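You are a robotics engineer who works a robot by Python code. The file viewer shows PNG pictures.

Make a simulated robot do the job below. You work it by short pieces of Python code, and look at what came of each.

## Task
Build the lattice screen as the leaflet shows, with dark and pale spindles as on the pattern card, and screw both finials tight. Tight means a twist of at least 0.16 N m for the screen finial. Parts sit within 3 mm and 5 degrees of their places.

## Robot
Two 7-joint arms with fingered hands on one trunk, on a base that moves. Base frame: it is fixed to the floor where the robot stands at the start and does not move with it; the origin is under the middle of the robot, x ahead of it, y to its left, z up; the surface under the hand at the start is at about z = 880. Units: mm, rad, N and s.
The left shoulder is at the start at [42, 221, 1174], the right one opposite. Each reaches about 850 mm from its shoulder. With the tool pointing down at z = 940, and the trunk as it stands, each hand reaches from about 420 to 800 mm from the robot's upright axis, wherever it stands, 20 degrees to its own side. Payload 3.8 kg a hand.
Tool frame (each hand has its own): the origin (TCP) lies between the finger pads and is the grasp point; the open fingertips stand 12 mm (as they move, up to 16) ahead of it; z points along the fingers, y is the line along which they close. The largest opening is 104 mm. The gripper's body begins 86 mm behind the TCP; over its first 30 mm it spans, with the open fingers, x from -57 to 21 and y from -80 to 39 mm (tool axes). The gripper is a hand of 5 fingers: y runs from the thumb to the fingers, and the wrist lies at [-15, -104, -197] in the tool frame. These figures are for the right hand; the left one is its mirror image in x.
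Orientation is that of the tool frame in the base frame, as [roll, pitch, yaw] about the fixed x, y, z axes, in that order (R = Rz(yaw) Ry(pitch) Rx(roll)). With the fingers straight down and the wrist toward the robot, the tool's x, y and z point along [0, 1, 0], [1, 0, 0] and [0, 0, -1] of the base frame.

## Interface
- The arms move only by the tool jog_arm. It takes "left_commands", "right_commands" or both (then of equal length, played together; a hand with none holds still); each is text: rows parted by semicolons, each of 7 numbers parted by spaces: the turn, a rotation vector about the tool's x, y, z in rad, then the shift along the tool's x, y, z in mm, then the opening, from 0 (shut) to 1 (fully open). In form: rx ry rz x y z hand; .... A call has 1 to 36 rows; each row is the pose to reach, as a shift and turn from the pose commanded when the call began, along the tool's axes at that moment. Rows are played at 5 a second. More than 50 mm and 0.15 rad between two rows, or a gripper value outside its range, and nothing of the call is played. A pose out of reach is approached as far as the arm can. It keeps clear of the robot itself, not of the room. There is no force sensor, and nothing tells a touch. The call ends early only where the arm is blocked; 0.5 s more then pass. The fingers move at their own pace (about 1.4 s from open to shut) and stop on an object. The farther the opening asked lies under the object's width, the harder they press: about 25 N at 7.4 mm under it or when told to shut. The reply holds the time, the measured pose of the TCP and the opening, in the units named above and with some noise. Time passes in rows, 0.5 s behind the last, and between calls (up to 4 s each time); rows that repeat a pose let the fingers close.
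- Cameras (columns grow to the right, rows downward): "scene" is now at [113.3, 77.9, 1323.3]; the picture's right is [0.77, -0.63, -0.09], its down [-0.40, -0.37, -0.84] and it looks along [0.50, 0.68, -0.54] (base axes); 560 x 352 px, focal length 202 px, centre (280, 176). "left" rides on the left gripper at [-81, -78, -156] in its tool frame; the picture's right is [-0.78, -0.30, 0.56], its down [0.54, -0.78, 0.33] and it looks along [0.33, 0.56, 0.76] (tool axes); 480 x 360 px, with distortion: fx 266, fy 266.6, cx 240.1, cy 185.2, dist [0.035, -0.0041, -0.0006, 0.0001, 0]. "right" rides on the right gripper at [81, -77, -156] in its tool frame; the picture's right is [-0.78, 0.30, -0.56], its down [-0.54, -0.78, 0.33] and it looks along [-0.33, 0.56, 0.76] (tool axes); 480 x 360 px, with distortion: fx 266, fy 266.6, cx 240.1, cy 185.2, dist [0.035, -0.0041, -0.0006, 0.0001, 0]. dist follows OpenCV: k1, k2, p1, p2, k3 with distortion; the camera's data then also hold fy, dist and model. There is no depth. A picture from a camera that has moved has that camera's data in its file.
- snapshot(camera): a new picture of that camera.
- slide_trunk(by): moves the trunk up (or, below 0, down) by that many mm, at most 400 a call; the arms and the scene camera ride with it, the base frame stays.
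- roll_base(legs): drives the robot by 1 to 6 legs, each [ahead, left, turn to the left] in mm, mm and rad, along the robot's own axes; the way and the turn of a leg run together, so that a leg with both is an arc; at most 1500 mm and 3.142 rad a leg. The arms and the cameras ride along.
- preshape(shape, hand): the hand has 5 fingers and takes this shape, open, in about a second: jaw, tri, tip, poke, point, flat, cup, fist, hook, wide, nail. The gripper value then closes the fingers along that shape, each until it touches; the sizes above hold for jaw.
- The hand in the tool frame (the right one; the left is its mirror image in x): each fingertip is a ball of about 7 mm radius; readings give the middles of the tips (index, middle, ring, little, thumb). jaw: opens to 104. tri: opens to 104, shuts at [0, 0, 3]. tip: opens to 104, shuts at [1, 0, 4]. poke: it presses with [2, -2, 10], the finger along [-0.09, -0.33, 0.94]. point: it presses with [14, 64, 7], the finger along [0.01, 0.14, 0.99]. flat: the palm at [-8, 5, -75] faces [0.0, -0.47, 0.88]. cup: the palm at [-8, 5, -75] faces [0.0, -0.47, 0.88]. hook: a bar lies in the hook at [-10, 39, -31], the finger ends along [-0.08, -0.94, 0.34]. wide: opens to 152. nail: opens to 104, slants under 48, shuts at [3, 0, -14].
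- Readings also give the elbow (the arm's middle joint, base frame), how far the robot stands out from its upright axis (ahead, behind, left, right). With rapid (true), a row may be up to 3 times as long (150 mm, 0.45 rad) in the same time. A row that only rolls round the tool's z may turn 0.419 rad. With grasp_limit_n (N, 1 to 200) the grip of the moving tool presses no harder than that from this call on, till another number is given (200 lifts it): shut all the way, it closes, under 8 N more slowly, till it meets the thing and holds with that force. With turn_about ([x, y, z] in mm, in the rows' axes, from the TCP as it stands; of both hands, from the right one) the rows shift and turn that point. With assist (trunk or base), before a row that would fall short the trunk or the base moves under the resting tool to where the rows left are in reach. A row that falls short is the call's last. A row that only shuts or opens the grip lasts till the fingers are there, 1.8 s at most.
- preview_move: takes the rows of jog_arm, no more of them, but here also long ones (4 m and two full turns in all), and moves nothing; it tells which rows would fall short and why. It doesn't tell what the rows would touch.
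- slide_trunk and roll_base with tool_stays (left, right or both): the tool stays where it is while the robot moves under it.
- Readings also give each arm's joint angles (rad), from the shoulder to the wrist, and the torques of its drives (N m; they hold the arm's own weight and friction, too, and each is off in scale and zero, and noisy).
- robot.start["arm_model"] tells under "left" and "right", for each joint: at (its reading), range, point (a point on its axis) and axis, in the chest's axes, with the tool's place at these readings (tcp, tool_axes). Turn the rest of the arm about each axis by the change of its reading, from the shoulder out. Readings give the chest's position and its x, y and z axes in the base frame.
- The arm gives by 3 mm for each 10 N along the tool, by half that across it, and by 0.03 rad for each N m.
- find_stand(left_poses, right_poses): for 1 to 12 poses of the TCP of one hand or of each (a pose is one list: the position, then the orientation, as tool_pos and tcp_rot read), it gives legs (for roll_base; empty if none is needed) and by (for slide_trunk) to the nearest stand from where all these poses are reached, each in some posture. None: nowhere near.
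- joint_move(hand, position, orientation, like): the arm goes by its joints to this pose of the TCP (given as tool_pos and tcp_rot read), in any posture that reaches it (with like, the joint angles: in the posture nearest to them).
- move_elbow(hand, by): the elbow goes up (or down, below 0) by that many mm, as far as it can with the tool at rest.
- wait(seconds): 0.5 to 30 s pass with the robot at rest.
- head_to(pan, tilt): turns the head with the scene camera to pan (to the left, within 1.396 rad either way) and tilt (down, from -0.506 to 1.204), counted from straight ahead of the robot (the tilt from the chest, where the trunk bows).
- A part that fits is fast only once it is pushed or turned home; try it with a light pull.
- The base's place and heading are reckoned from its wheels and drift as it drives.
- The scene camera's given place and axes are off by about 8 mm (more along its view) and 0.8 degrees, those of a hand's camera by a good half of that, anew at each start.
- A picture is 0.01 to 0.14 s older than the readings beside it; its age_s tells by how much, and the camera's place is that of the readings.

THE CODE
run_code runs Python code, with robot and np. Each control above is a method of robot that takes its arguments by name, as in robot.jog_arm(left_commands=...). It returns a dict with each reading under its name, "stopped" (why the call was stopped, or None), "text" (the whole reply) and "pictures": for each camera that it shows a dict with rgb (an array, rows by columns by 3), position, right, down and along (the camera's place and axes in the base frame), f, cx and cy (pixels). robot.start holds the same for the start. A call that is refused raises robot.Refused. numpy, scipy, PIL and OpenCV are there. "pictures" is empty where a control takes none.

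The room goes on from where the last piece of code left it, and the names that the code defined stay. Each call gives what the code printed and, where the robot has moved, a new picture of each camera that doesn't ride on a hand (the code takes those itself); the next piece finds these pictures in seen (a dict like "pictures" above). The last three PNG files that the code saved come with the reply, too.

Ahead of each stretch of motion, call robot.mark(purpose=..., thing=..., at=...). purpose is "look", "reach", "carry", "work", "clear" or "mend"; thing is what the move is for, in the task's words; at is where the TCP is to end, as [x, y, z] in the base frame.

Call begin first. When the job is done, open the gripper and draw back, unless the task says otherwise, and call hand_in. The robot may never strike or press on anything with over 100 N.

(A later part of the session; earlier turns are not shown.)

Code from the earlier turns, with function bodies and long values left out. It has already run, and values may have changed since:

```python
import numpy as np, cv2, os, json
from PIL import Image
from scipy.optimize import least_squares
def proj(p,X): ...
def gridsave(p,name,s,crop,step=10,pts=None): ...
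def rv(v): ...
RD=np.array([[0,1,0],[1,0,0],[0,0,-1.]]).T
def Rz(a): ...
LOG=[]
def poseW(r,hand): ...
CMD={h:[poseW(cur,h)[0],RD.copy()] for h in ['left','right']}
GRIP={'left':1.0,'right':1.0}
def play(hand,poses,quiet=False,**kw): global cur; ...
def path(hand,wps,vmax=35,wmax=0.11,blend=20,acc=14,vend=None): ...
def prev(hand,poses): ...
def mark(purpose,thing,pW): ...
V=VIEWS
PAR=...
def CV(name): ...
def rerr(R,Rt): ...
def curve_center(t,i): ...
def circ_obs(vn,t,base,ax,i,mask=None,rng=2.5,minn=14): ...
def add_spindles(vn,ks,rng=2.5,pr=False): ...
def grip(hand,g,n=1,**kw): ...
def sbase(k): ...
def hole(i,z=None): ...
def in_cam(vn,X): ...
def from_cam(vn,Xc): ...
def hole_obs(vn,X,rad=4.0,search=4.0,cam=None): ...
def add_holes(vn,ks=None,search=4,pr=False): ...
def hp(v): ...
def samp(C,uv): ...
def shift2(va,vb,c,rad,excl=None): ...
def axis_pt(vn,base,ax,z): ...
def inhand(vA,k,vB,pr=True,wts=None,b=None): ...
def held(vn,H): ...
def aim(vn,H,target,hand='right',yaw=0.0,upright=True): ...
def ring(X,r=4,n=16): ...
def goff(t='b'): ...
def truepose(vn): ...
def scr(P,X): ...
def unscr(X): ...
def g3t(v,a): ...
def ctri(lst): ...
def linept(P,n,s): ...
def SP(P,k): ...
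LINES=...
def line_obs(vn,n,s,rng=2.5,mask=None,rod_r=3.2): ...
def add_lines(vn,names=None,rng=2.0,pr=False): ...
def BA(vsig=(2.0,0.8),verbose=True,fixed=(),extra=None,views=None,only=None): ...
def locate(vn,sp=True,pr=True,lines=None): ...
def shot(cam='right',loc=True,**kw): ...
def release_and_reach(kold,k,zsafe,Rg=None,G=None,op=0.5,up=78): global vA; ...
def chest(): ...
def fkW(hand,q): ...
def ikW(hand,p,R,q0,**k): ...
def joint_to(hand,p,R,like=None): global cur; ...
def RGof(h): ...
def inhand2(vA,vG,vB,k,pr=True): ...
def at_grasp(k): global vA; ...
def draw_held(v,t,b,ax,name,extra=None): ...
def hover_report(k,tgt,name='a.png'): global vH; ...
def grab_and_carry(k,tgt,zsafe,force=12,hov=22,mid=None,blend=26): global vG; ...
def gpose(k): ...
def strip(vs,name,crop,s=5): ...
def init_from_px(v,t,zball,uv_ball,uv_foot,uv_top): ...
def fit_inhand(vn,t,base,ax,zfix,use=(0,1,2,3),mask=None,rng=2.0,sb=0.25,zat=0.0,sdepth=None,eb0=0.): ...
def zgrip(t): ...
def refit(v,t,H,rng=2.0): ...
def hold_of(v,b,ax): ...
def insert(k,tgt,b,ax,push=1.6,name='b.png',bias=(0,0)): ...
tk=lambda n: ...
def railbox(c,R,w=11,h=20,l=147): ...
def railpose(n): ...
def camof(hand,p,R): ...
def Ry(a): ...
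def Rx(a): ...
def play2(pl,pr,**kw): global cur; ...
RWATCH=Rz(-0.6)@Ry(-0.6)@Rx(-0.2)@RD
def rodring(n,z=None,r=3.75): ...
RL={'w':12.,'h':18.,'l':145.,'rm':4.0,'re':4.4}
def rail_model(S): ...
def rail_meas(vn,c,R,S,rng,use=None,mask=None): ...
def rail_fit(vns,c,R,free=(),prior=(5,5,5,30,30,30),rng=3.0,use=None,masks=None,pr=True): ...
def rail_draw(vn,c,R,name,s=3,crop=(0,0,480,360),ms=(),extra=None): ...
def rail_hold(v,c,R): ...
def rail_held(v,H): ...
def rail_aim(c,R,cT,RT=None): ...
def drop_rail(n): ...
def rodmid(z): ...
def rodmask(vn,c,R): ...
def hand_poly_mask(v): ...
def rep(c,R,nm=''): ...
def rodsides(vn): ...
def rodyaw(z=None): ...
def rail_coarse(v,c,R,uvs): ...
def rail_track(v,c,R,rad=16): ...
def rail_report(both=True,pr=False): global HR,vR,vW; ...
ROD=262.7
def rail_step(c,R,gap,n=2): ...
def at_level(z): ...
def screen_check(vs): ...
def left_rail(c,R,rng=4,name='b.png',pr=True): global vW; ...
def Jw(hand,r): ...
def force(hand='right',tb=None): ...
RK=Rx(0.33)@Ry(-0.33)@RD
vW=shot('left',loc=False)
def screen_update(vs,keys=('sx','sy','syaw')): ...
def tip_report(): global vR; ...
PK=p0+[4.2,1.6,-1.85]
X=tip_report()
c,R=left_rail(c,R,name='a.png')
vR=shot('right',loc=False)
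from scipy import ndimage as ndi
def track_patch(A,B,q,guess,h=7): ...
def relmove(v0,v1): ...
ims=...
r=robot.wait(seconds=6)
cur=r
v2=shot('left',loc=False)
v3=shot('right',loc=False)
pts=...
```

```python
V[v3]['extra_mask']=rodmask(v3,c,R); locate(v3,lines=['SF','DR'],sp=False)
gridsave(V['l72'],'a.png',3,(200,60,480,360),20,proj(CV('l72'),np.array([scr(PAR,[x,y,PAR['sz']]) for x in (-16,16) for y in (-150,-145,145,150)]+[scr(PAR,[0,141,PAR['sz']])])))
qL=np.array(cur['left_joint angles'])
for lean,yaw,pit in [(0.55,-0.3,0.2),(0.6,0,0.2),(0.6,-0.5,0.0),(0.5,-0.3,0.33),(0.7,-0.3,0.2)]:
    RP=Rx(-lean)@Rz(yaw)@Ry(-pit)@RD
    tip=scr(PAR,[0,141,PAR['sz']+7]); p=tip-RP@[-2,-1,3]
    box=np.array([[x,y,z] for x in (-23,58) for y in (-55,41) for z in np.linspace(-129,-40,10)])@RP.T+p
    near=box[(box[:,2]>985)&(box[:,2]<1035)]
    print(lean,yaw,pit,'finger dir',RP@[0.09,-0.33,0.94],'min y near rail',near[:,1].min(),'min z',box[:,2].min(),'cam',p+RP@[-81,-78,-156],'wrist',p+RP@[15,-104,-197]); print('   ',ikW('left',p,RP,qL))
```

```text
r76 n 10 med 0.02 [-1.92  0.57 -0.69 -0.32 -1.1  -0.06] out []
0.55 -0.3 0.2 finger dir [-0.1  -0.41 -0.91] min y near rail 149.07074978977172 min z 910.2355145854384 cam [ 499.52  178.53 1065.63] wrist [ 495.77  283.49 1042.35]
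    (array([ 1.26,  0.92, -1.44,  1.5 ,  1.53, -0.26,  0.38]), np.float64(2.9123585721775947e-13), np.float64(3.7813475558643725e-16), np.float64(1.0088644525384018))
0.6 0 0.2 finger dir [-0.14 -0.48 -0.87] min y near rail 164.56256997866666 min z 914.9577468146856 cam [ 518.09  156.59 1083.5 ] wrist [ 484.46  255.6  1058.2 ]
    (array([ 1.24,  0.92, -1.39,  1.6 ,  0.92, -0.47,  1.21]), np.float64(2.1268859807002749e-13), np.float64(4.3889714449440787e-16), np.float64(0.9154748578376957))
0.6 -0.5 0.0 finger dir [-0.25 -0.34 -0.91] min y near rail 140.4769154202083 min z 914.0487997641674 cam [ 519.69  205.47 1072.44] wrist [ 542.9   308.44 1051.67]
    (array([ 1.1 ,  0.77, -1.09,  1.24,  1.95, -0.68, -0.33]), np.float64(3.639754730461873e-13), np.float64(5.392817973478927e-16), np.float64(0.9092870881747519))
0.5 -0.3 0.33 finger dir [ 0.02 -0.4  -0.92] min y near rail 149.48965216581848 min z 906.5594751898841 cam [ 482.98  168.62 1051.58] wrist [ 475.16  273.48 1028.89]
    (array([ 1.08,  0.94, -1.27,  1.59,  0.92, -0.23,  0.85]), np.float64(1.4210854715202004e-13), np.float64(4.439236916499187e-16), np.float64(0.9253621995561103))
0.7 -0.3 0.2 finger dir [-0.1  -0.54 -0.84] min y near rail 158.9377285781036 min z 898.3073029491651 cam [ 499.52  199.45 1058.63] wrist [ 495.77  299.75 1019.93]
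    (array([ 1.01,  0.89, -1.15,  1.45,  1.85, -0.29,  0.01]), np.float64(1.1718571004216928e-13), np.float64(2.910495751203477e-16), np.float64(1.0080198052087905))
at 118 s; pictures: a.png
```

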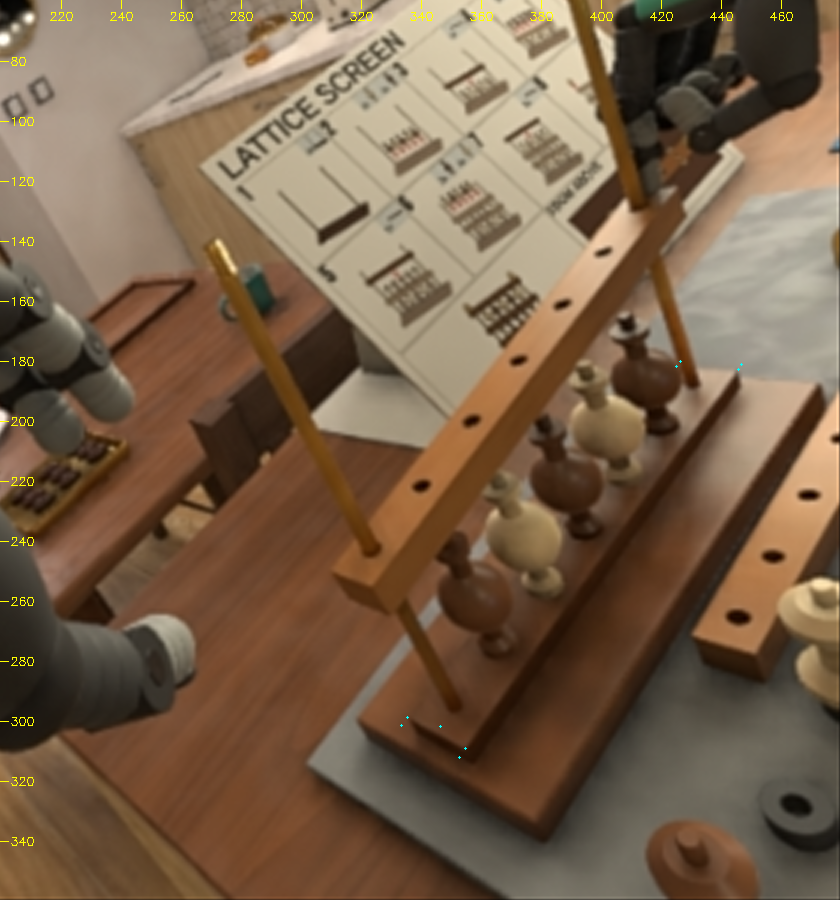

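```python
p1=np.array([535,-140,1075.])
mark('mend','wedged rail',p1)
p0,R0=CMD['right']
rows=[(p0+(PK+[0,0,3]-p0)*t,RK,1.0) for t in (0.25,0.55,0.85)]
CMDs=CMD['right']; CMD['right']=[rows[-1][0],RK]
rows+=path('right',[(PK+[-1,-5,16],RK),(PK+[-45,-10,26],RK),(p1,Rx(.12)@Ry(-.15)@RD)],vmax=30,blend=12)
CMD['right']=CMDs
play('right',rows)
r=robot.preshape(shape='tri',hand='right'); cur=r; GRIP['right']=1.0
c,R=left_rail(c,R,name='a.png')
relmove('l65',vW)
RP=Rx(-.65)@Rz(-.2)@Ry(-.15)@RD
tipL=scr(PAR,[0,140,PAR['sz']+7]); PP=tipL-RP@[-2,-1,3]
pg=c+R@[0,95,-RL['h']/2]+[1,0,2.5]
rl=path('left',[((590,255,1060),rv(rerr(RP,RWATCH)*.6)@RWATCH,1.0),(PP+[-4,45,35],RP),(PP+[0,6,14],RP)],vmax=35)
rr=path('right',[((545,0,1070),RD,0.6),((590,80,1062),RD,0.45),(pg+[0,0,30],RD,0.45)],vmax=35,blend=30)
print(prev('left',rl)); print(prev('right',rr)); print(len(rl),len(rr),PP,pg)
```

```text
t 120.6 right at [ 534.87 -141.03 1073.8 ] err [-0.13 -1.03 -1.2 ] rot err mrad [-1.    0.4   2.25] w 0.0
left cam: left hole-rod [-0.37 -1.2   0.  ] right [-0.41 -0.71  0.  ] tilt mrad [-1.46 71.63] bottom over base 94.1
l65 l77 base res 0.1 rail dz [ 0.17  0.13  0.04  0.01 -0.1 ]
every row is in reach
left fingertips at the last pose, as now bent (base frame): [[466.0, 746.0, 948.0], [466.0, 761.0, 938.0], [409.0, 799.0, 965.0], [406.0, 812.0, 963.0], [403.0, 741.0, 928.0]]
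every row is in reach
right fingertips at the last pose, as now bent (base frame): [[500.0, 719.0, 1043.0], [504.0, 702.0, 1042.0], [447.0, 670.0, 1101.0], [448.0, 658.0, 1108.0], [390.0, 680.0, 1044.0]]
11 11 [626.06 144.8  924.27] [ 625.32   96.1  1015.55]
at 122 s; pictures: scene, a.png
```

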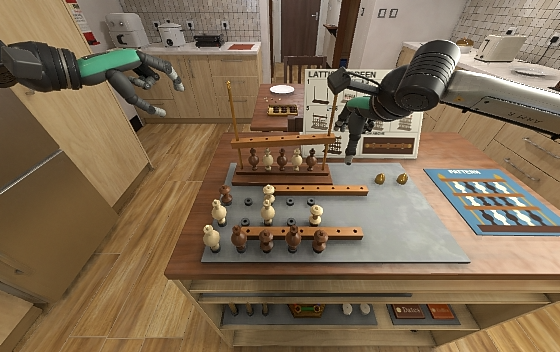

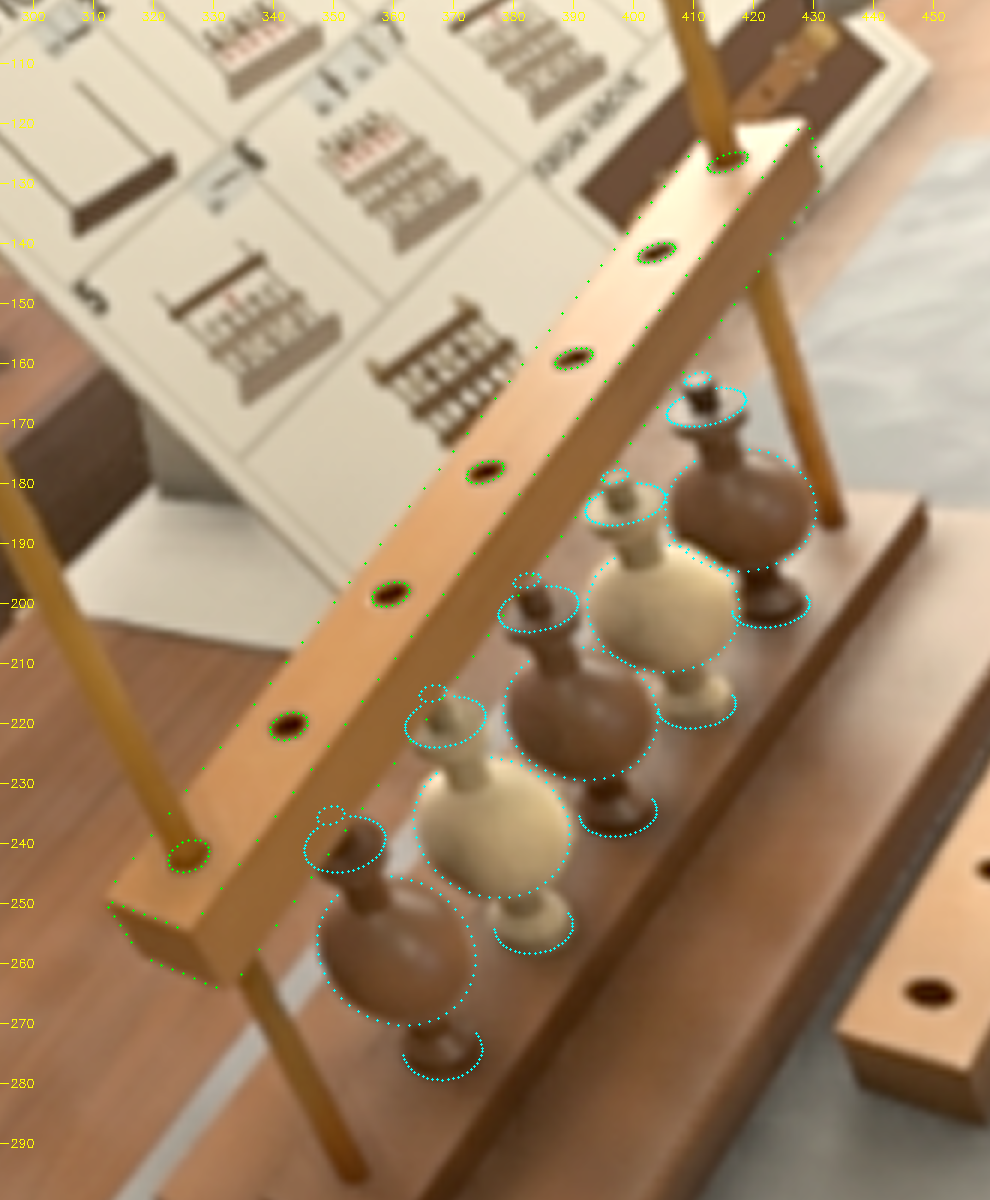

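```python
mark('mend','wedged rail',pg+[0,0,30])
r=robot.preshape(shape='poke',hand='left'); cur=r; GRIP['left']=1.0
print(r['left_fingertips'])
rl=path('left',[((590,255,1060),rv(rerr(RP,RWATCH)*.6)@RWATCH,1.0),(PP+[-4,45,35],RP),(PP+[0,7,14],RP)],vmax=32)
rr=path('right',[((545,0,1070),RD,0.6),((590,80,1062),RD,0.45),(pg+[0,0,30],RD,0.45)],vmax=32,blend=30)
play2(rl,rr)
TBL=np.array(cur['left_joint torques']); TBASE=np.array(cur['right_joint torques'])
vW=shot('left',loc=False); V[vW]['extra_mask']=rodmask(vW,c,R); locate(vW,lines=['SF','DL','DR','PF'],sp=False)
p,Rt=truepose(vW); X=p+Rt@np.array(cur['left_fingertips'][0]); print('left tip',X,'want',tipL)
gridsave(V[vW],'a.png',2.5,(0,0,480,360),20,proj(CV(vW),np.array([X,tipL,tipL-[0,0,7]]+[linept(PAR,'DL',z) for z in range(0,260,10)]+[linept(PAR,'SF',y) for y in range(-140,146,10)])))
vR=shot('right',loc=False); rail_draw(vR,c,R,'b.png',2.5)
print(cur['left_joint angles'],cur['right_joint angles'])
```

```text
[[-1.7, 6.2, 4.2], [9.5, -3.5, -42.1], [25.1, -6.9, -50.7], [39.2, -8.9, -54.8], [-9.4, -0.1, -37.7]]
t 125.9 left at [626.85 150.8  939.  ] err [ 0.78 -1.    0.73] rot [ 3.47 -2.3  -1.46] w 0.0
t 125.9 right at [ 624.93   94.98 1043.8 ] err [-0.39 -1.13 -1.75] rot [ 4.    2.59 -1.79] w 46.4
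Traceback (most recent call last):
  File "code82", line 8, in <module>
    vW=shot('left',loc=False); V[vW]['extra_mask']=rodmask(vW,c,R); locate(vW,lines=['SF','DL','DR','PF'],sp=False)
                                                                    ~~~~~~^^^^^^^^^^^^^^^^^^^^^^^^^^^^^^^^^^^^^^^^^
  File "code31", line 5, in locate
    add_holes(vn,search=4); add_lines(vn,lines,rng=3.0)
                            ~~~~~~~~~^^^^^^^^^^^^^^^^^^
  File "code30", line 52, in add_lines
    for s in LINES[n]:
             ~~~~~^^^
KeyError: 'PF'
at 126 s; pictures: scene
```

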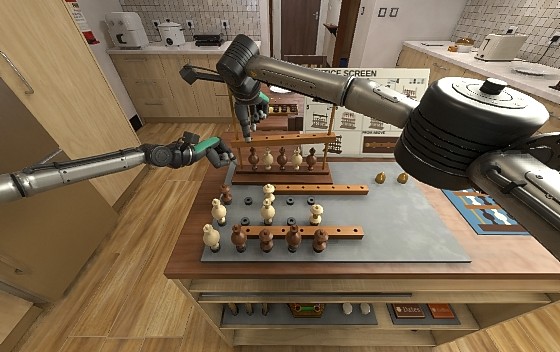

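```python
print(LINES.keys())
vW=shot('left',loc=False); V[vW]['extra_mask']=rodmask(vW,c,R); locate(vW,lines=['SF','DL','ML','MB'],sp=False)
p,Rt=truepose(vW); X=p+Rt@np.array(cur['left_fingertips'][0]); print('left tip',X,'want',tipL,cur['left_fingertips'])
gridsave(V[vW],'a.png',2.5,(0,0,480,360),20,proj(CV(vW),np.array([X,tipL,tipL-[0,0,7]]+[linept(PAR,'DL',z) for z in range(0,260,10)]+[linept(PAR,'SF',y) for y in range(-140,146,10)])))
vR=shot('right',loc=False); rail_draw(vR,c,R,'b.png',2.5)
print(cur['left_joint angles'],cur['right_joint angles'])
```

```text
dict_keys(['SF', 'PB', 'ML', 'MB', 'DL', 'DR'])
l79 n 16 med 0.03 [ 2.45  0.4  -0.52 -0.22  0.37 -1.53] out []
left tip [628.85 146.7  937.65] want [625.14 141.44 922.91] [[-3.0, 1.4, 2.9], [8.9, -3.6, -47.0], [24.8, -7.2, -54.8], [37.2, -7.7, -62.3], [-5.4, -3.1, -41.0]]
[1.489, 0.958, -1.702, 1.531, 1.735, -0.218, 0.45] [1.747, -0.021, -1.517, 1.002, -2.093, 1.326, -2.066]
at 126 s; pictures: a.png, b.png
```

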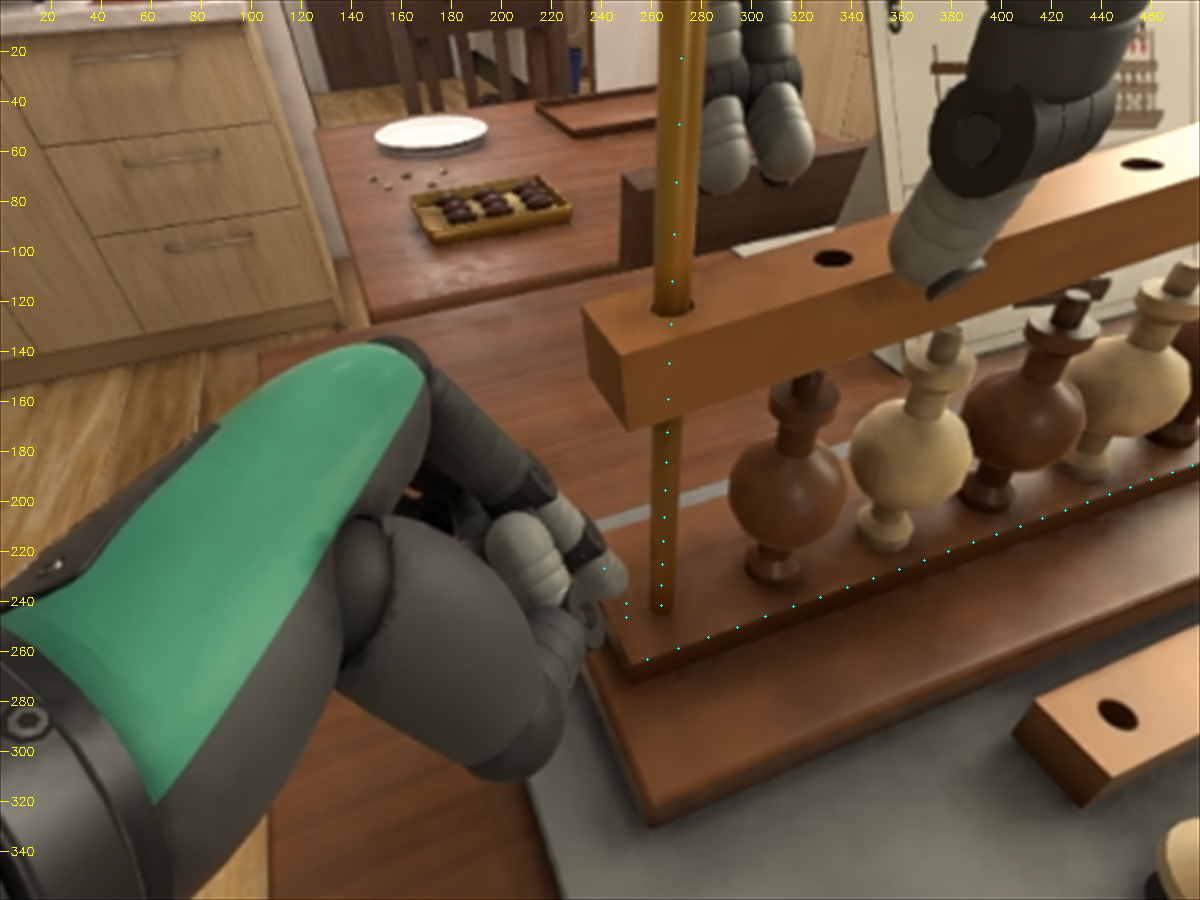

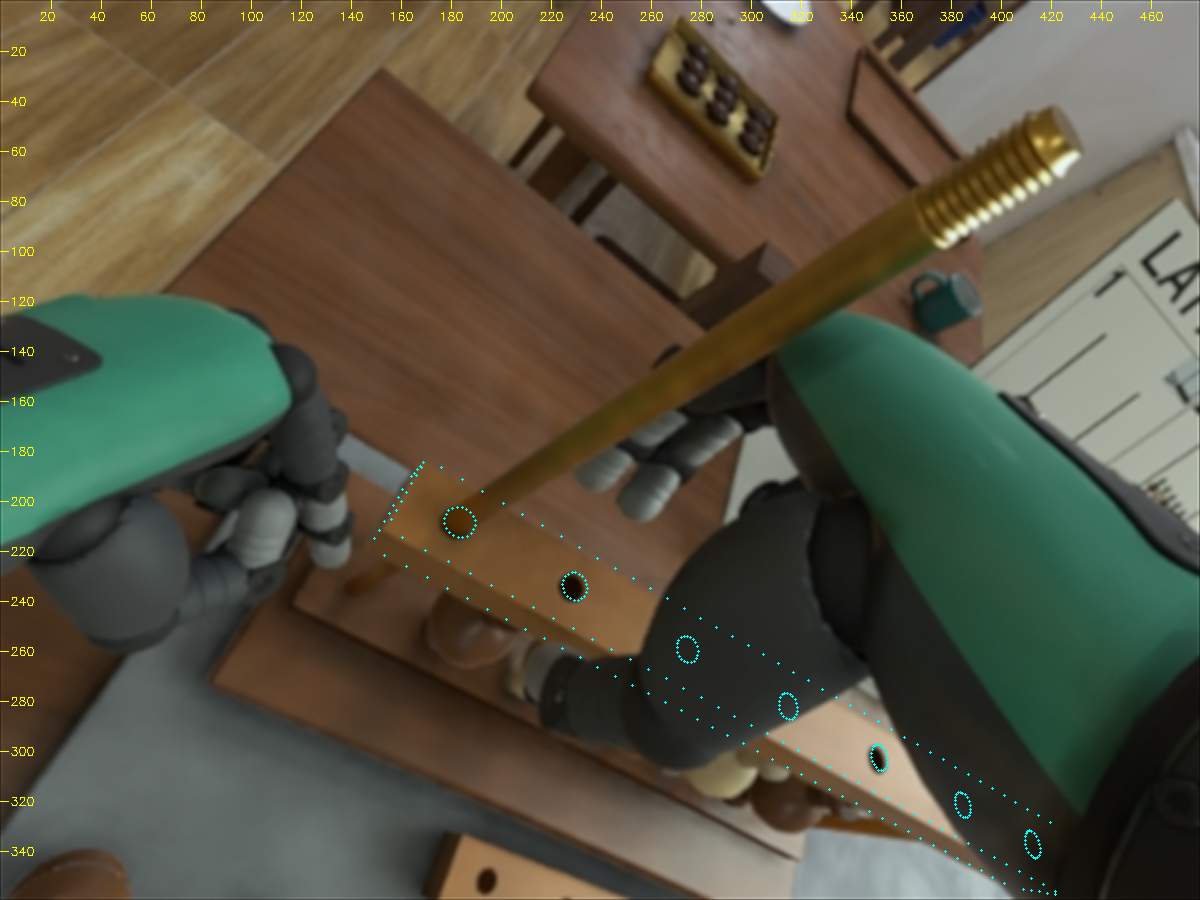

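```python
mark('mend','wedged rail',pg)
PLt=CMD['left'][0]+(tipL+[0.5,0,0]-X)
pl0=CMD['left'][0]
rl=[(pl0+(PLt+[0,0,5]-pl0)*.6,RP,1.),(PLt+[0,0,3],RP,1.),(PLt+[0,0,-3],RP,1.),(PLt+[0,0,-9],RP,1.),(PLt+[0,0,-14],RP,1.),(PLt+[0,0,-17],RP,1.)]
pr0=CMD['right'][0]
rr=[(pr0+(pg-pr0)*t,RD,g) for t,g in ((.25,.45),(.65,.42),(.92,.4),(1,.35),(1,0),(1,0))]
play2(rl,rr,grasp_limit_n=25)
print('FL',force('left',TBL),'FR',force('right'))
vW=shot('left',loc=False); V[vW]['extra_mask']=rodmask(vW,c,R); locate(vW,lines=['SF','DL','ML','MB'],sp=False)
p,Rt=truepose(vW); X=p+Rt@np.array(cur['left_fingertips'][0]); print('left tip',X,'want',tipL,cur['left_fingertips'][0],cur['right_fingertips'])
rail_draw(vW,c,R,'a.png',2.5,extra=np.array([X]))
vR=shot('right',loc=False); rail_draw(vR,c,R,'b.png',2.5)
```

```text
t 128.4 left at [621.76 145.57 925.5 ] err [-1.09 -0.98 18.97] rot [-11.5  -27.47   1.37] w 0.0
t 128.4 right at [ 623.4    94.68 1016.4 ] err [-1.92 -1.43  0.85] rot [ 3.99 -6.6  -1.81] w 17.2
FL [  6.14  -1.37 -27.26] FR [0.93 1.84 0.04]
l81 n 16 med 0.08 [ 1.86 -0.29 -0.94 -0.17  1.69  0.03] out []
left tip [623.3  141.04 925.63] want [625.14 141.44 922.91] [-3.6, 0.1, 3.2] [[8.1, 15.6, 4.1], [-8.8, 17.1, 3.6], [-24.4, -6.6, -62.9], [-36.1, -7.0, -66.6], [0.0, -16.3, 3.0]]
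at 128 s; pictures: scene, a.png, b.png
```

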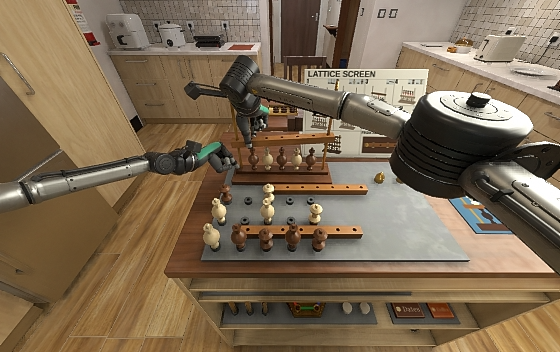

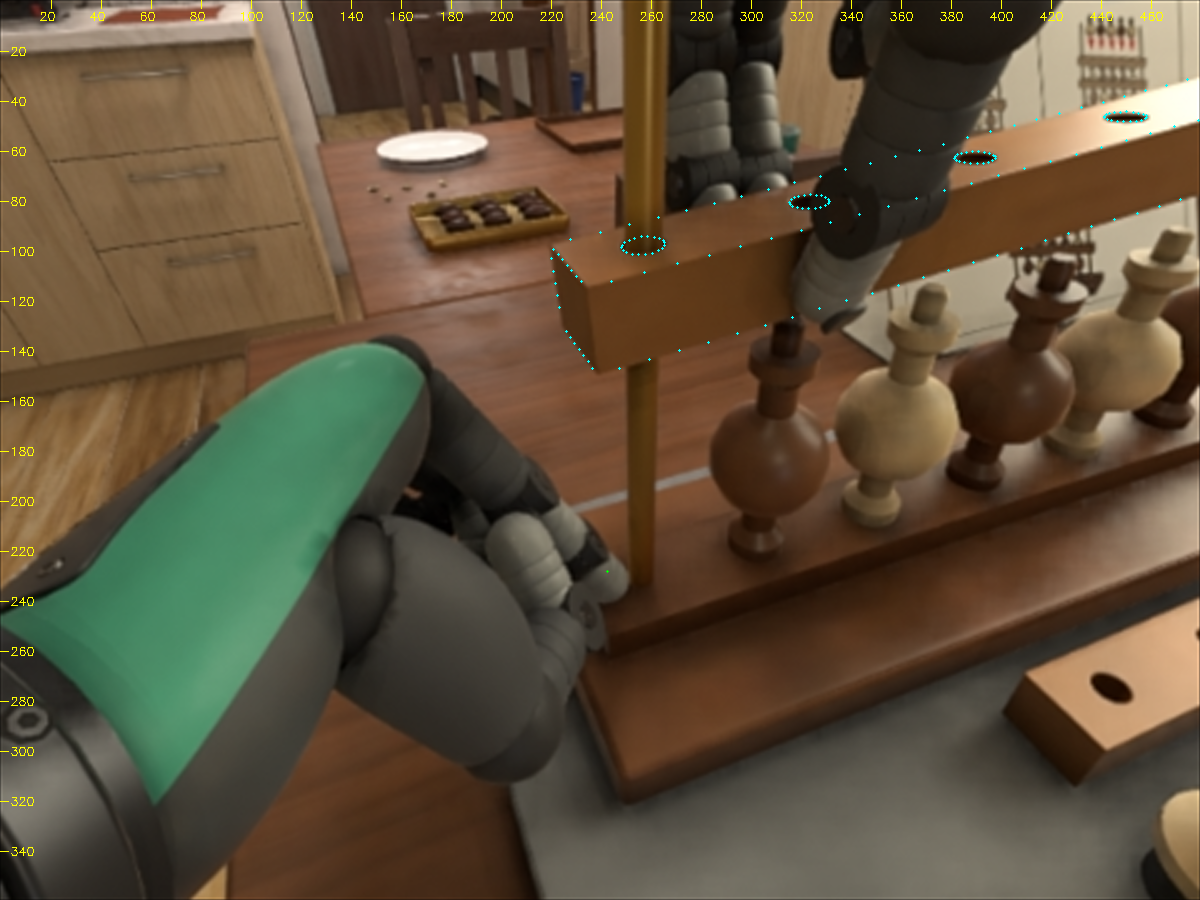

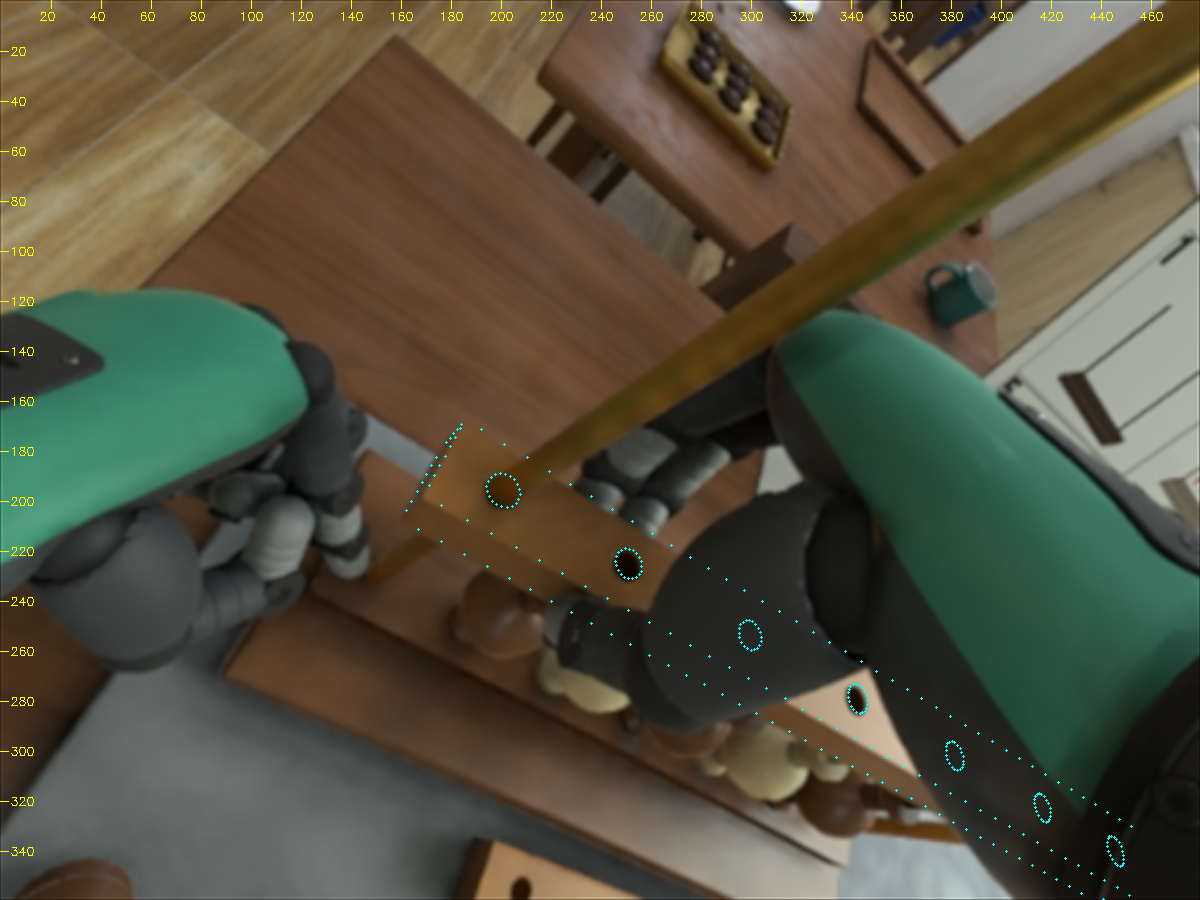

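```python
mark('mend','wedged rail',pg+[0,0,12])
play('right',[(pg+[0,0,z],RD,0) for z in (0,3,6,9,12)])
def both_report(rng=4):
    global vW,vR,c,R
    print('FL',force('left',TBL),'FR',force('right'))
    vW=shot('left',loc=False); V[vW]['extra_mask']=rodmask(vW,c,R); locate(vW,lines=['SF','DL','ML','MB'],sp=False)
    rail_draw(vW,c,R,'a.png',2.5)
    vR=shot('right',loc=False); rail_draw(vR,c,R,'b.png',2.5)
both_report()
```

```text
t 129.6 right at [ 624.94   95.39 1018.8 ] err [-0.38 -0.72 -8.75] rot err mrad [-0.99  4.59 -2.8 ] w 15.9
FL [  5.5    0.65 -27.19] FR [ 1.61  2.13 17.32]
l83 n 16 med 0.06 [ 0.76 -0.21 -1.12 -0.29  1.05  0.39] out []
at 130 s; pictures: scene, a.png, b.png
```

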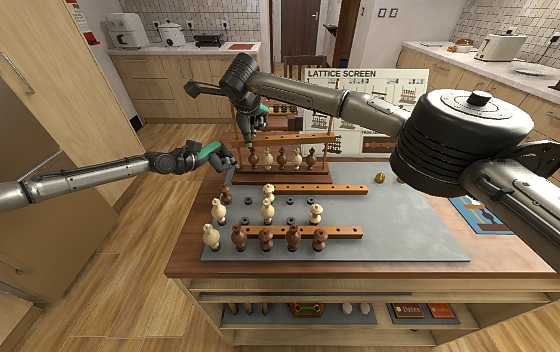

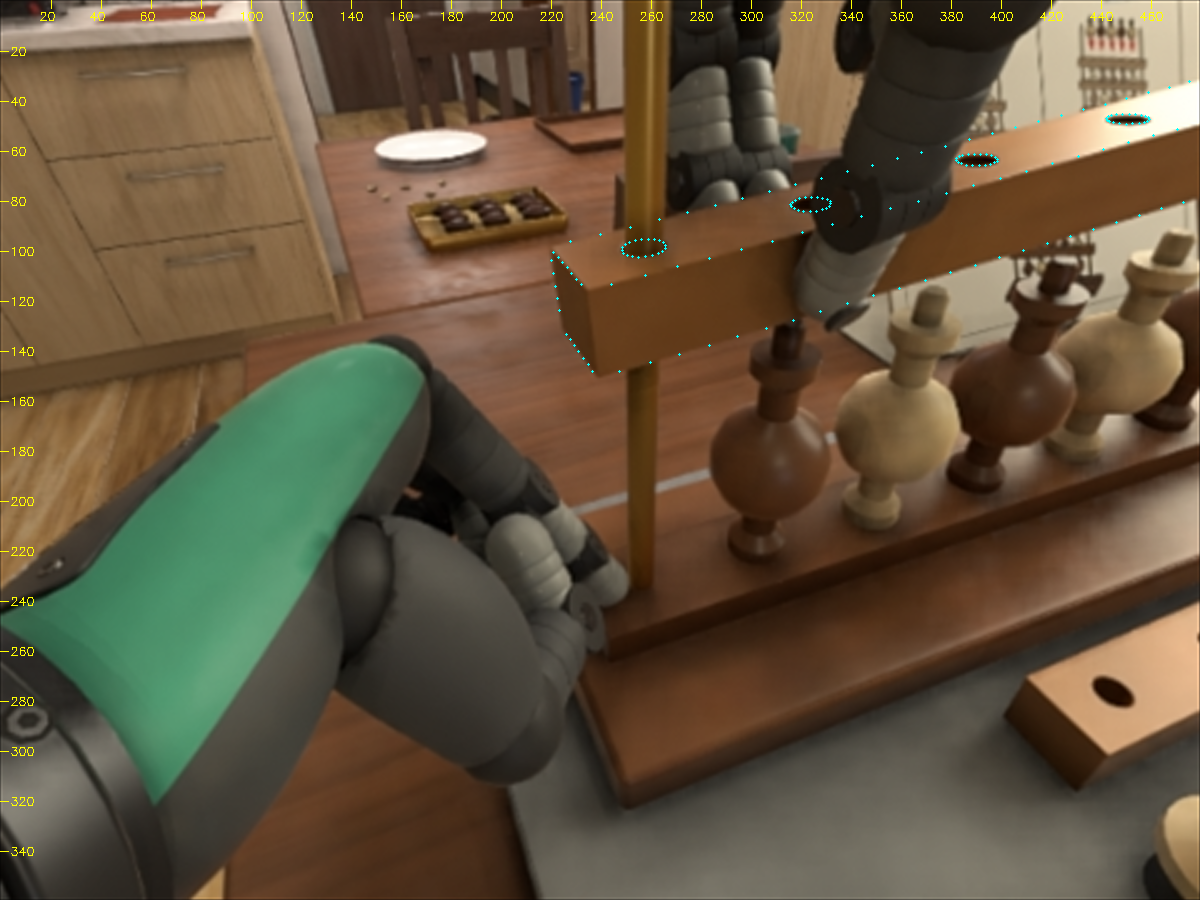

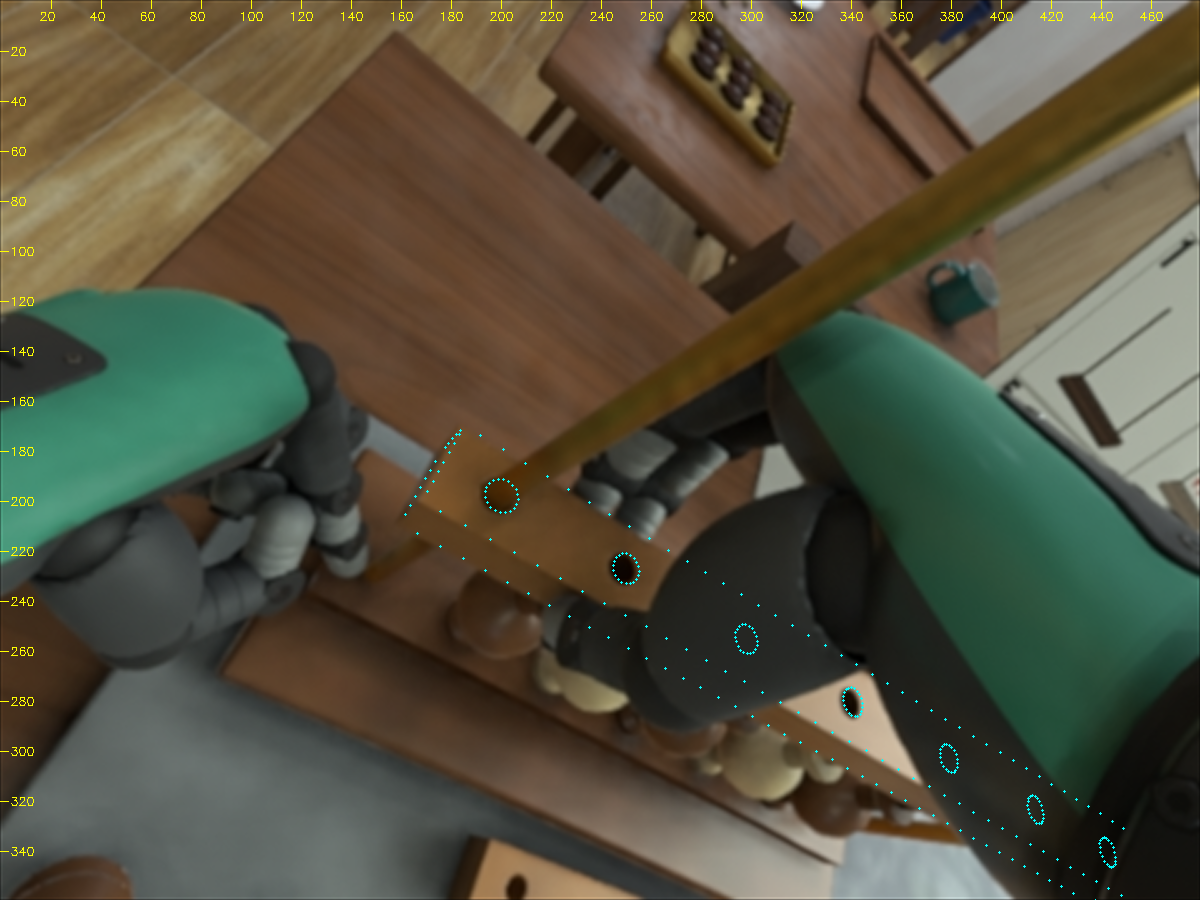

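```python
mark('mend','wedged rail',pg+[0,0,20])
play2([(PLt+[0,0,z],RP,1.) for z in (-19,-21,-22,-22)],[(pg+[0,0,z],RD,0) for z in (14,16.5,19,21)])
both_report()
```

```text
t 131.6 left at [622.2  145.66 926.8 ] err [-0.65 -0.89 25.27] rot [-17.74 -34.87   0.99] w 0.0
t 131.6 right at [ 623.29   96.16 1038.  ] err [-2.03  0.05  1.45] rot [ 3.   -7.59 -0.81] w 0.1
FL [ 10.5   -0.03 -34.18] FR [-1.26 -0.55 -1.85]
l85 n 17 med 0.04 [ 0.58  0.32 -0.27 -1.06  1.08  0.07] out []
at 132 s; pictures: scene, a.png, b.png
```

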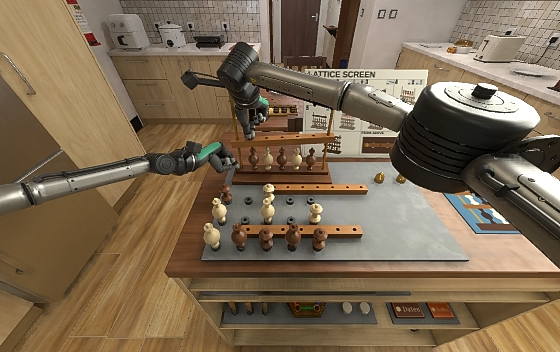

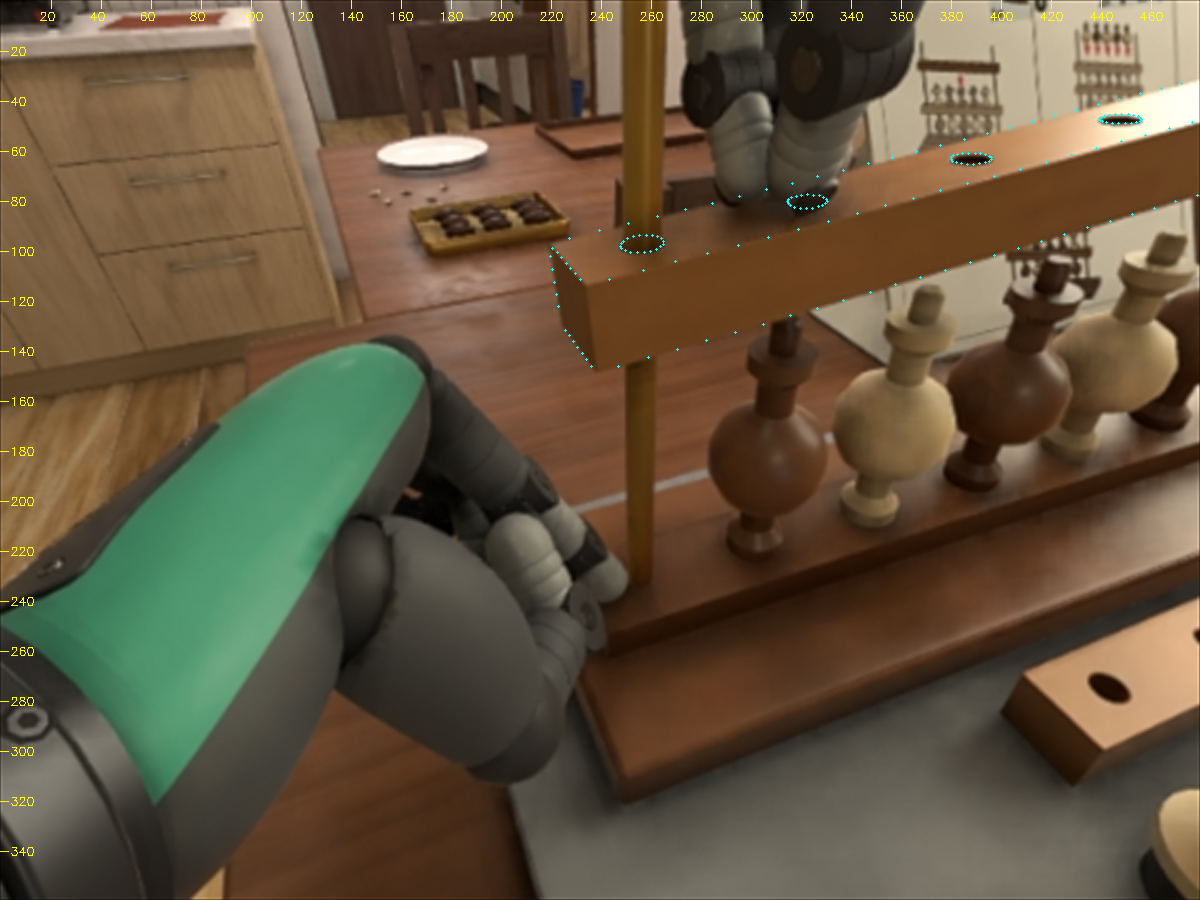

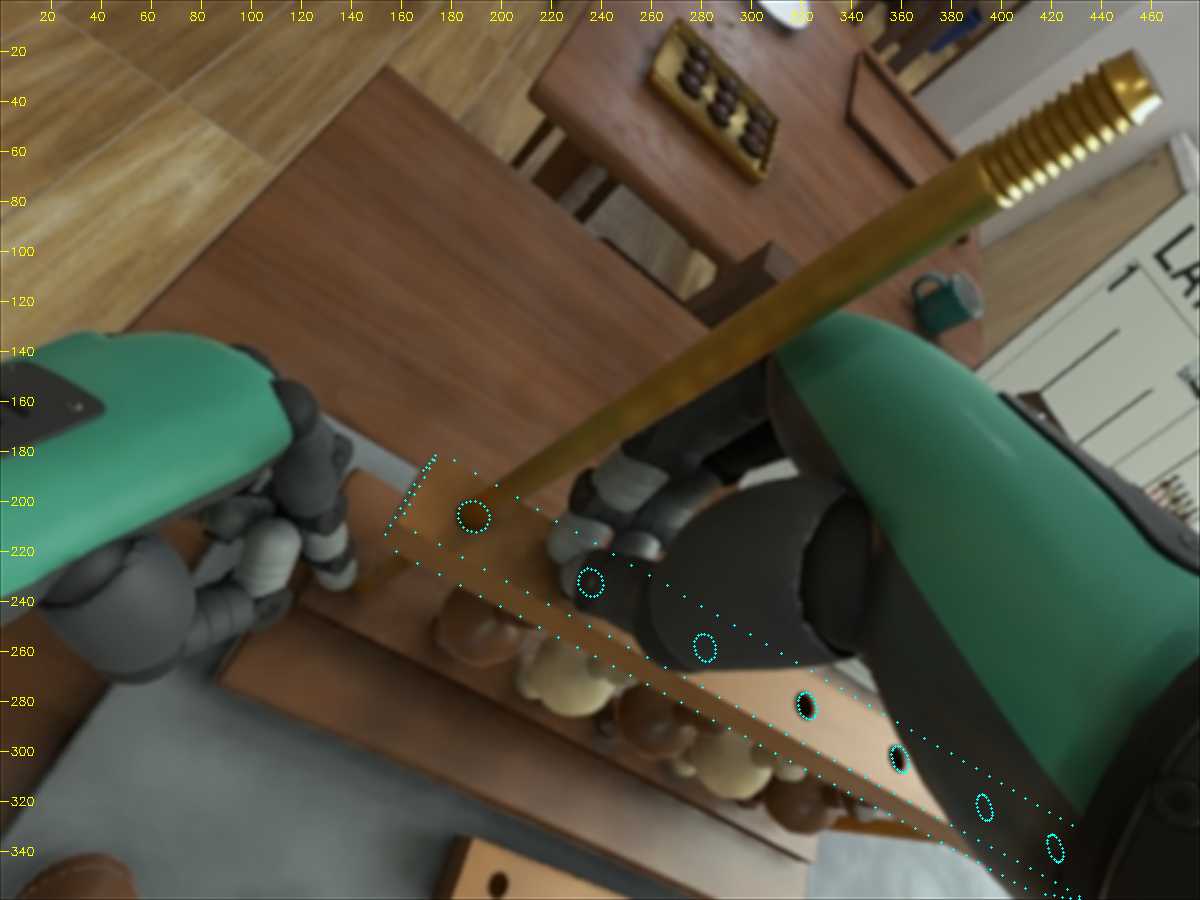

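```python
def creep(v0,v1,basep,railp,h=9):
    c0,c1=CV(v0),CV(v1); P=np.array(list(basep)+list(railp)); q0=proj(c0,P); g=proj(c1,P); nb=len(basep)
    q1=np.array([track_patch(V[v0]['rgb'],V[v1]['rgb'],a,b,h) for a,b in zip(q0,g)])
    m=P[:nb].mean(0)
    def f(x,n=nb): return (proj(c1,(P[:n]-m)@rv(x[3:]/1e3).T+m+x[:3])-q1[:n])
    s=least_squares(lambda x:np.r_[f(x).ravel(),x*0.005],np.zeros(6),loss='soft_l1',f_scale=0.05)
    res=-f(s.x,len(P)); up=proj(c1,P+[0,0,1])-g
    dz=(res*up).sum(1)/(up*up).sum(1)
    print(v0,v1,'base dz',np.round(dz[:nb],2),'\n   rail dz',np.round(dz[nb:],3))
    return q0
for i in range(6): PAR['r73/%d'%i]=0
V['r73']['extra_mask']=rodmask('r73',c,R); locate('r73',lines=['SF','DR'],sp=False)
bp=[linept(PAR,'DR',0),linept(PAR,'DR',ROD-2),scr(PAR,[-16,-146,PAR['sz']]),scr(PAR,[16,-146,PAR['sz']])]+[hole(i)+[0,0,z] for i in (3,4,5) for z in (3,72)]+[hole(5)+[0,-16,38],hole(4)+[0,-16,38],hole(4)+[0,16,38]]
rp=[c+R@[0,y,0] for y in (0,-44,-88)]
q=creep('r73','r76',bp,rp)
gridsave(V['r73'],'a.png',2.5,(0,0,480,360),20,q)
bp=[linept(PAR,'DL',0),scr(PAR,[-16,146,PAR['sz']]),scr(PAR,[-49,154,PAR['pz']])]+[hole(i)+[0,0,z] for i in (1,2,3,4) for z in (3,70)]+[hole(1)+[0,16,38],hole(2)+[0,-16,38]]
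rp=[c+R@[x,y,z] for x,y,z in ((-12,145,-19.6),(12,145,0),(0,44,0),(0,0,0))]
for v in ('l81','l83','l85'): q=creep('l79',v,bp,rp)
q=creep('l81','l83',bp,rp);q=creep('l81','l85',bp,rp)
gridsave(V['l81'],'b.png',2.5,(0,0,480,360),20,q);
```

```text
r73 n 13 med 0.04 [-1.39  0.19 -1.82 -0.19 -1.43  0.01] out []
r73 r76 base dz [-0.02 -0.    0.05  1.51  0.18  0.04 -0.97 -0.36 -0.23  0.05  0.13 -1.19  0.06] 
   rail dz [ 0.07 -0.06 -0.  ]
l79 l81 base dz [22.59  0.97 -1.99  0.19 -0.09 -0.09  0.28  0.02  0.01 -0.67  0.04 -1.41  0.49] 
   rail dz [ 0.08 -2.4  -2.24 -0.  ]
l79 l83 base dz [21.71  1.54 -2.13 -0.03 -0.07  0.24  0.26 -0.22 -0.01 -0.67  0.03 -4.9   0.42] 
   rail dz [ 0.42 -1.61 -2.8  -0.  ]
l79 l85 base dz [ 0.61  0.91 -2.14 -0.07 -0.02 -0.13  0.05 -0.17 -0.   -0.55  0.11 -1.03  0.4 ] 
   rail dz [-0.22  0.36 -2.32 -0.13]
l81 l83 base dz [-0.05  0.56 -0.03 -0.1  -0.02  0.33  0.02 -0.11 -0.02  0.09  0.03  0.32 -0.02] 
   rail dz [0.2  0.57 0.09 0.04]
l81 l85 base dz [ 0.22 -0.73  0.03 -0.06  0.1   0.02  0.01 -0.13 -0.03  0.04  0.05 -0.59 -0.01] 
   rail dz [-0.   -0.99  0.05  0.01]
at 132 s; pictures: a.png, b.png
```

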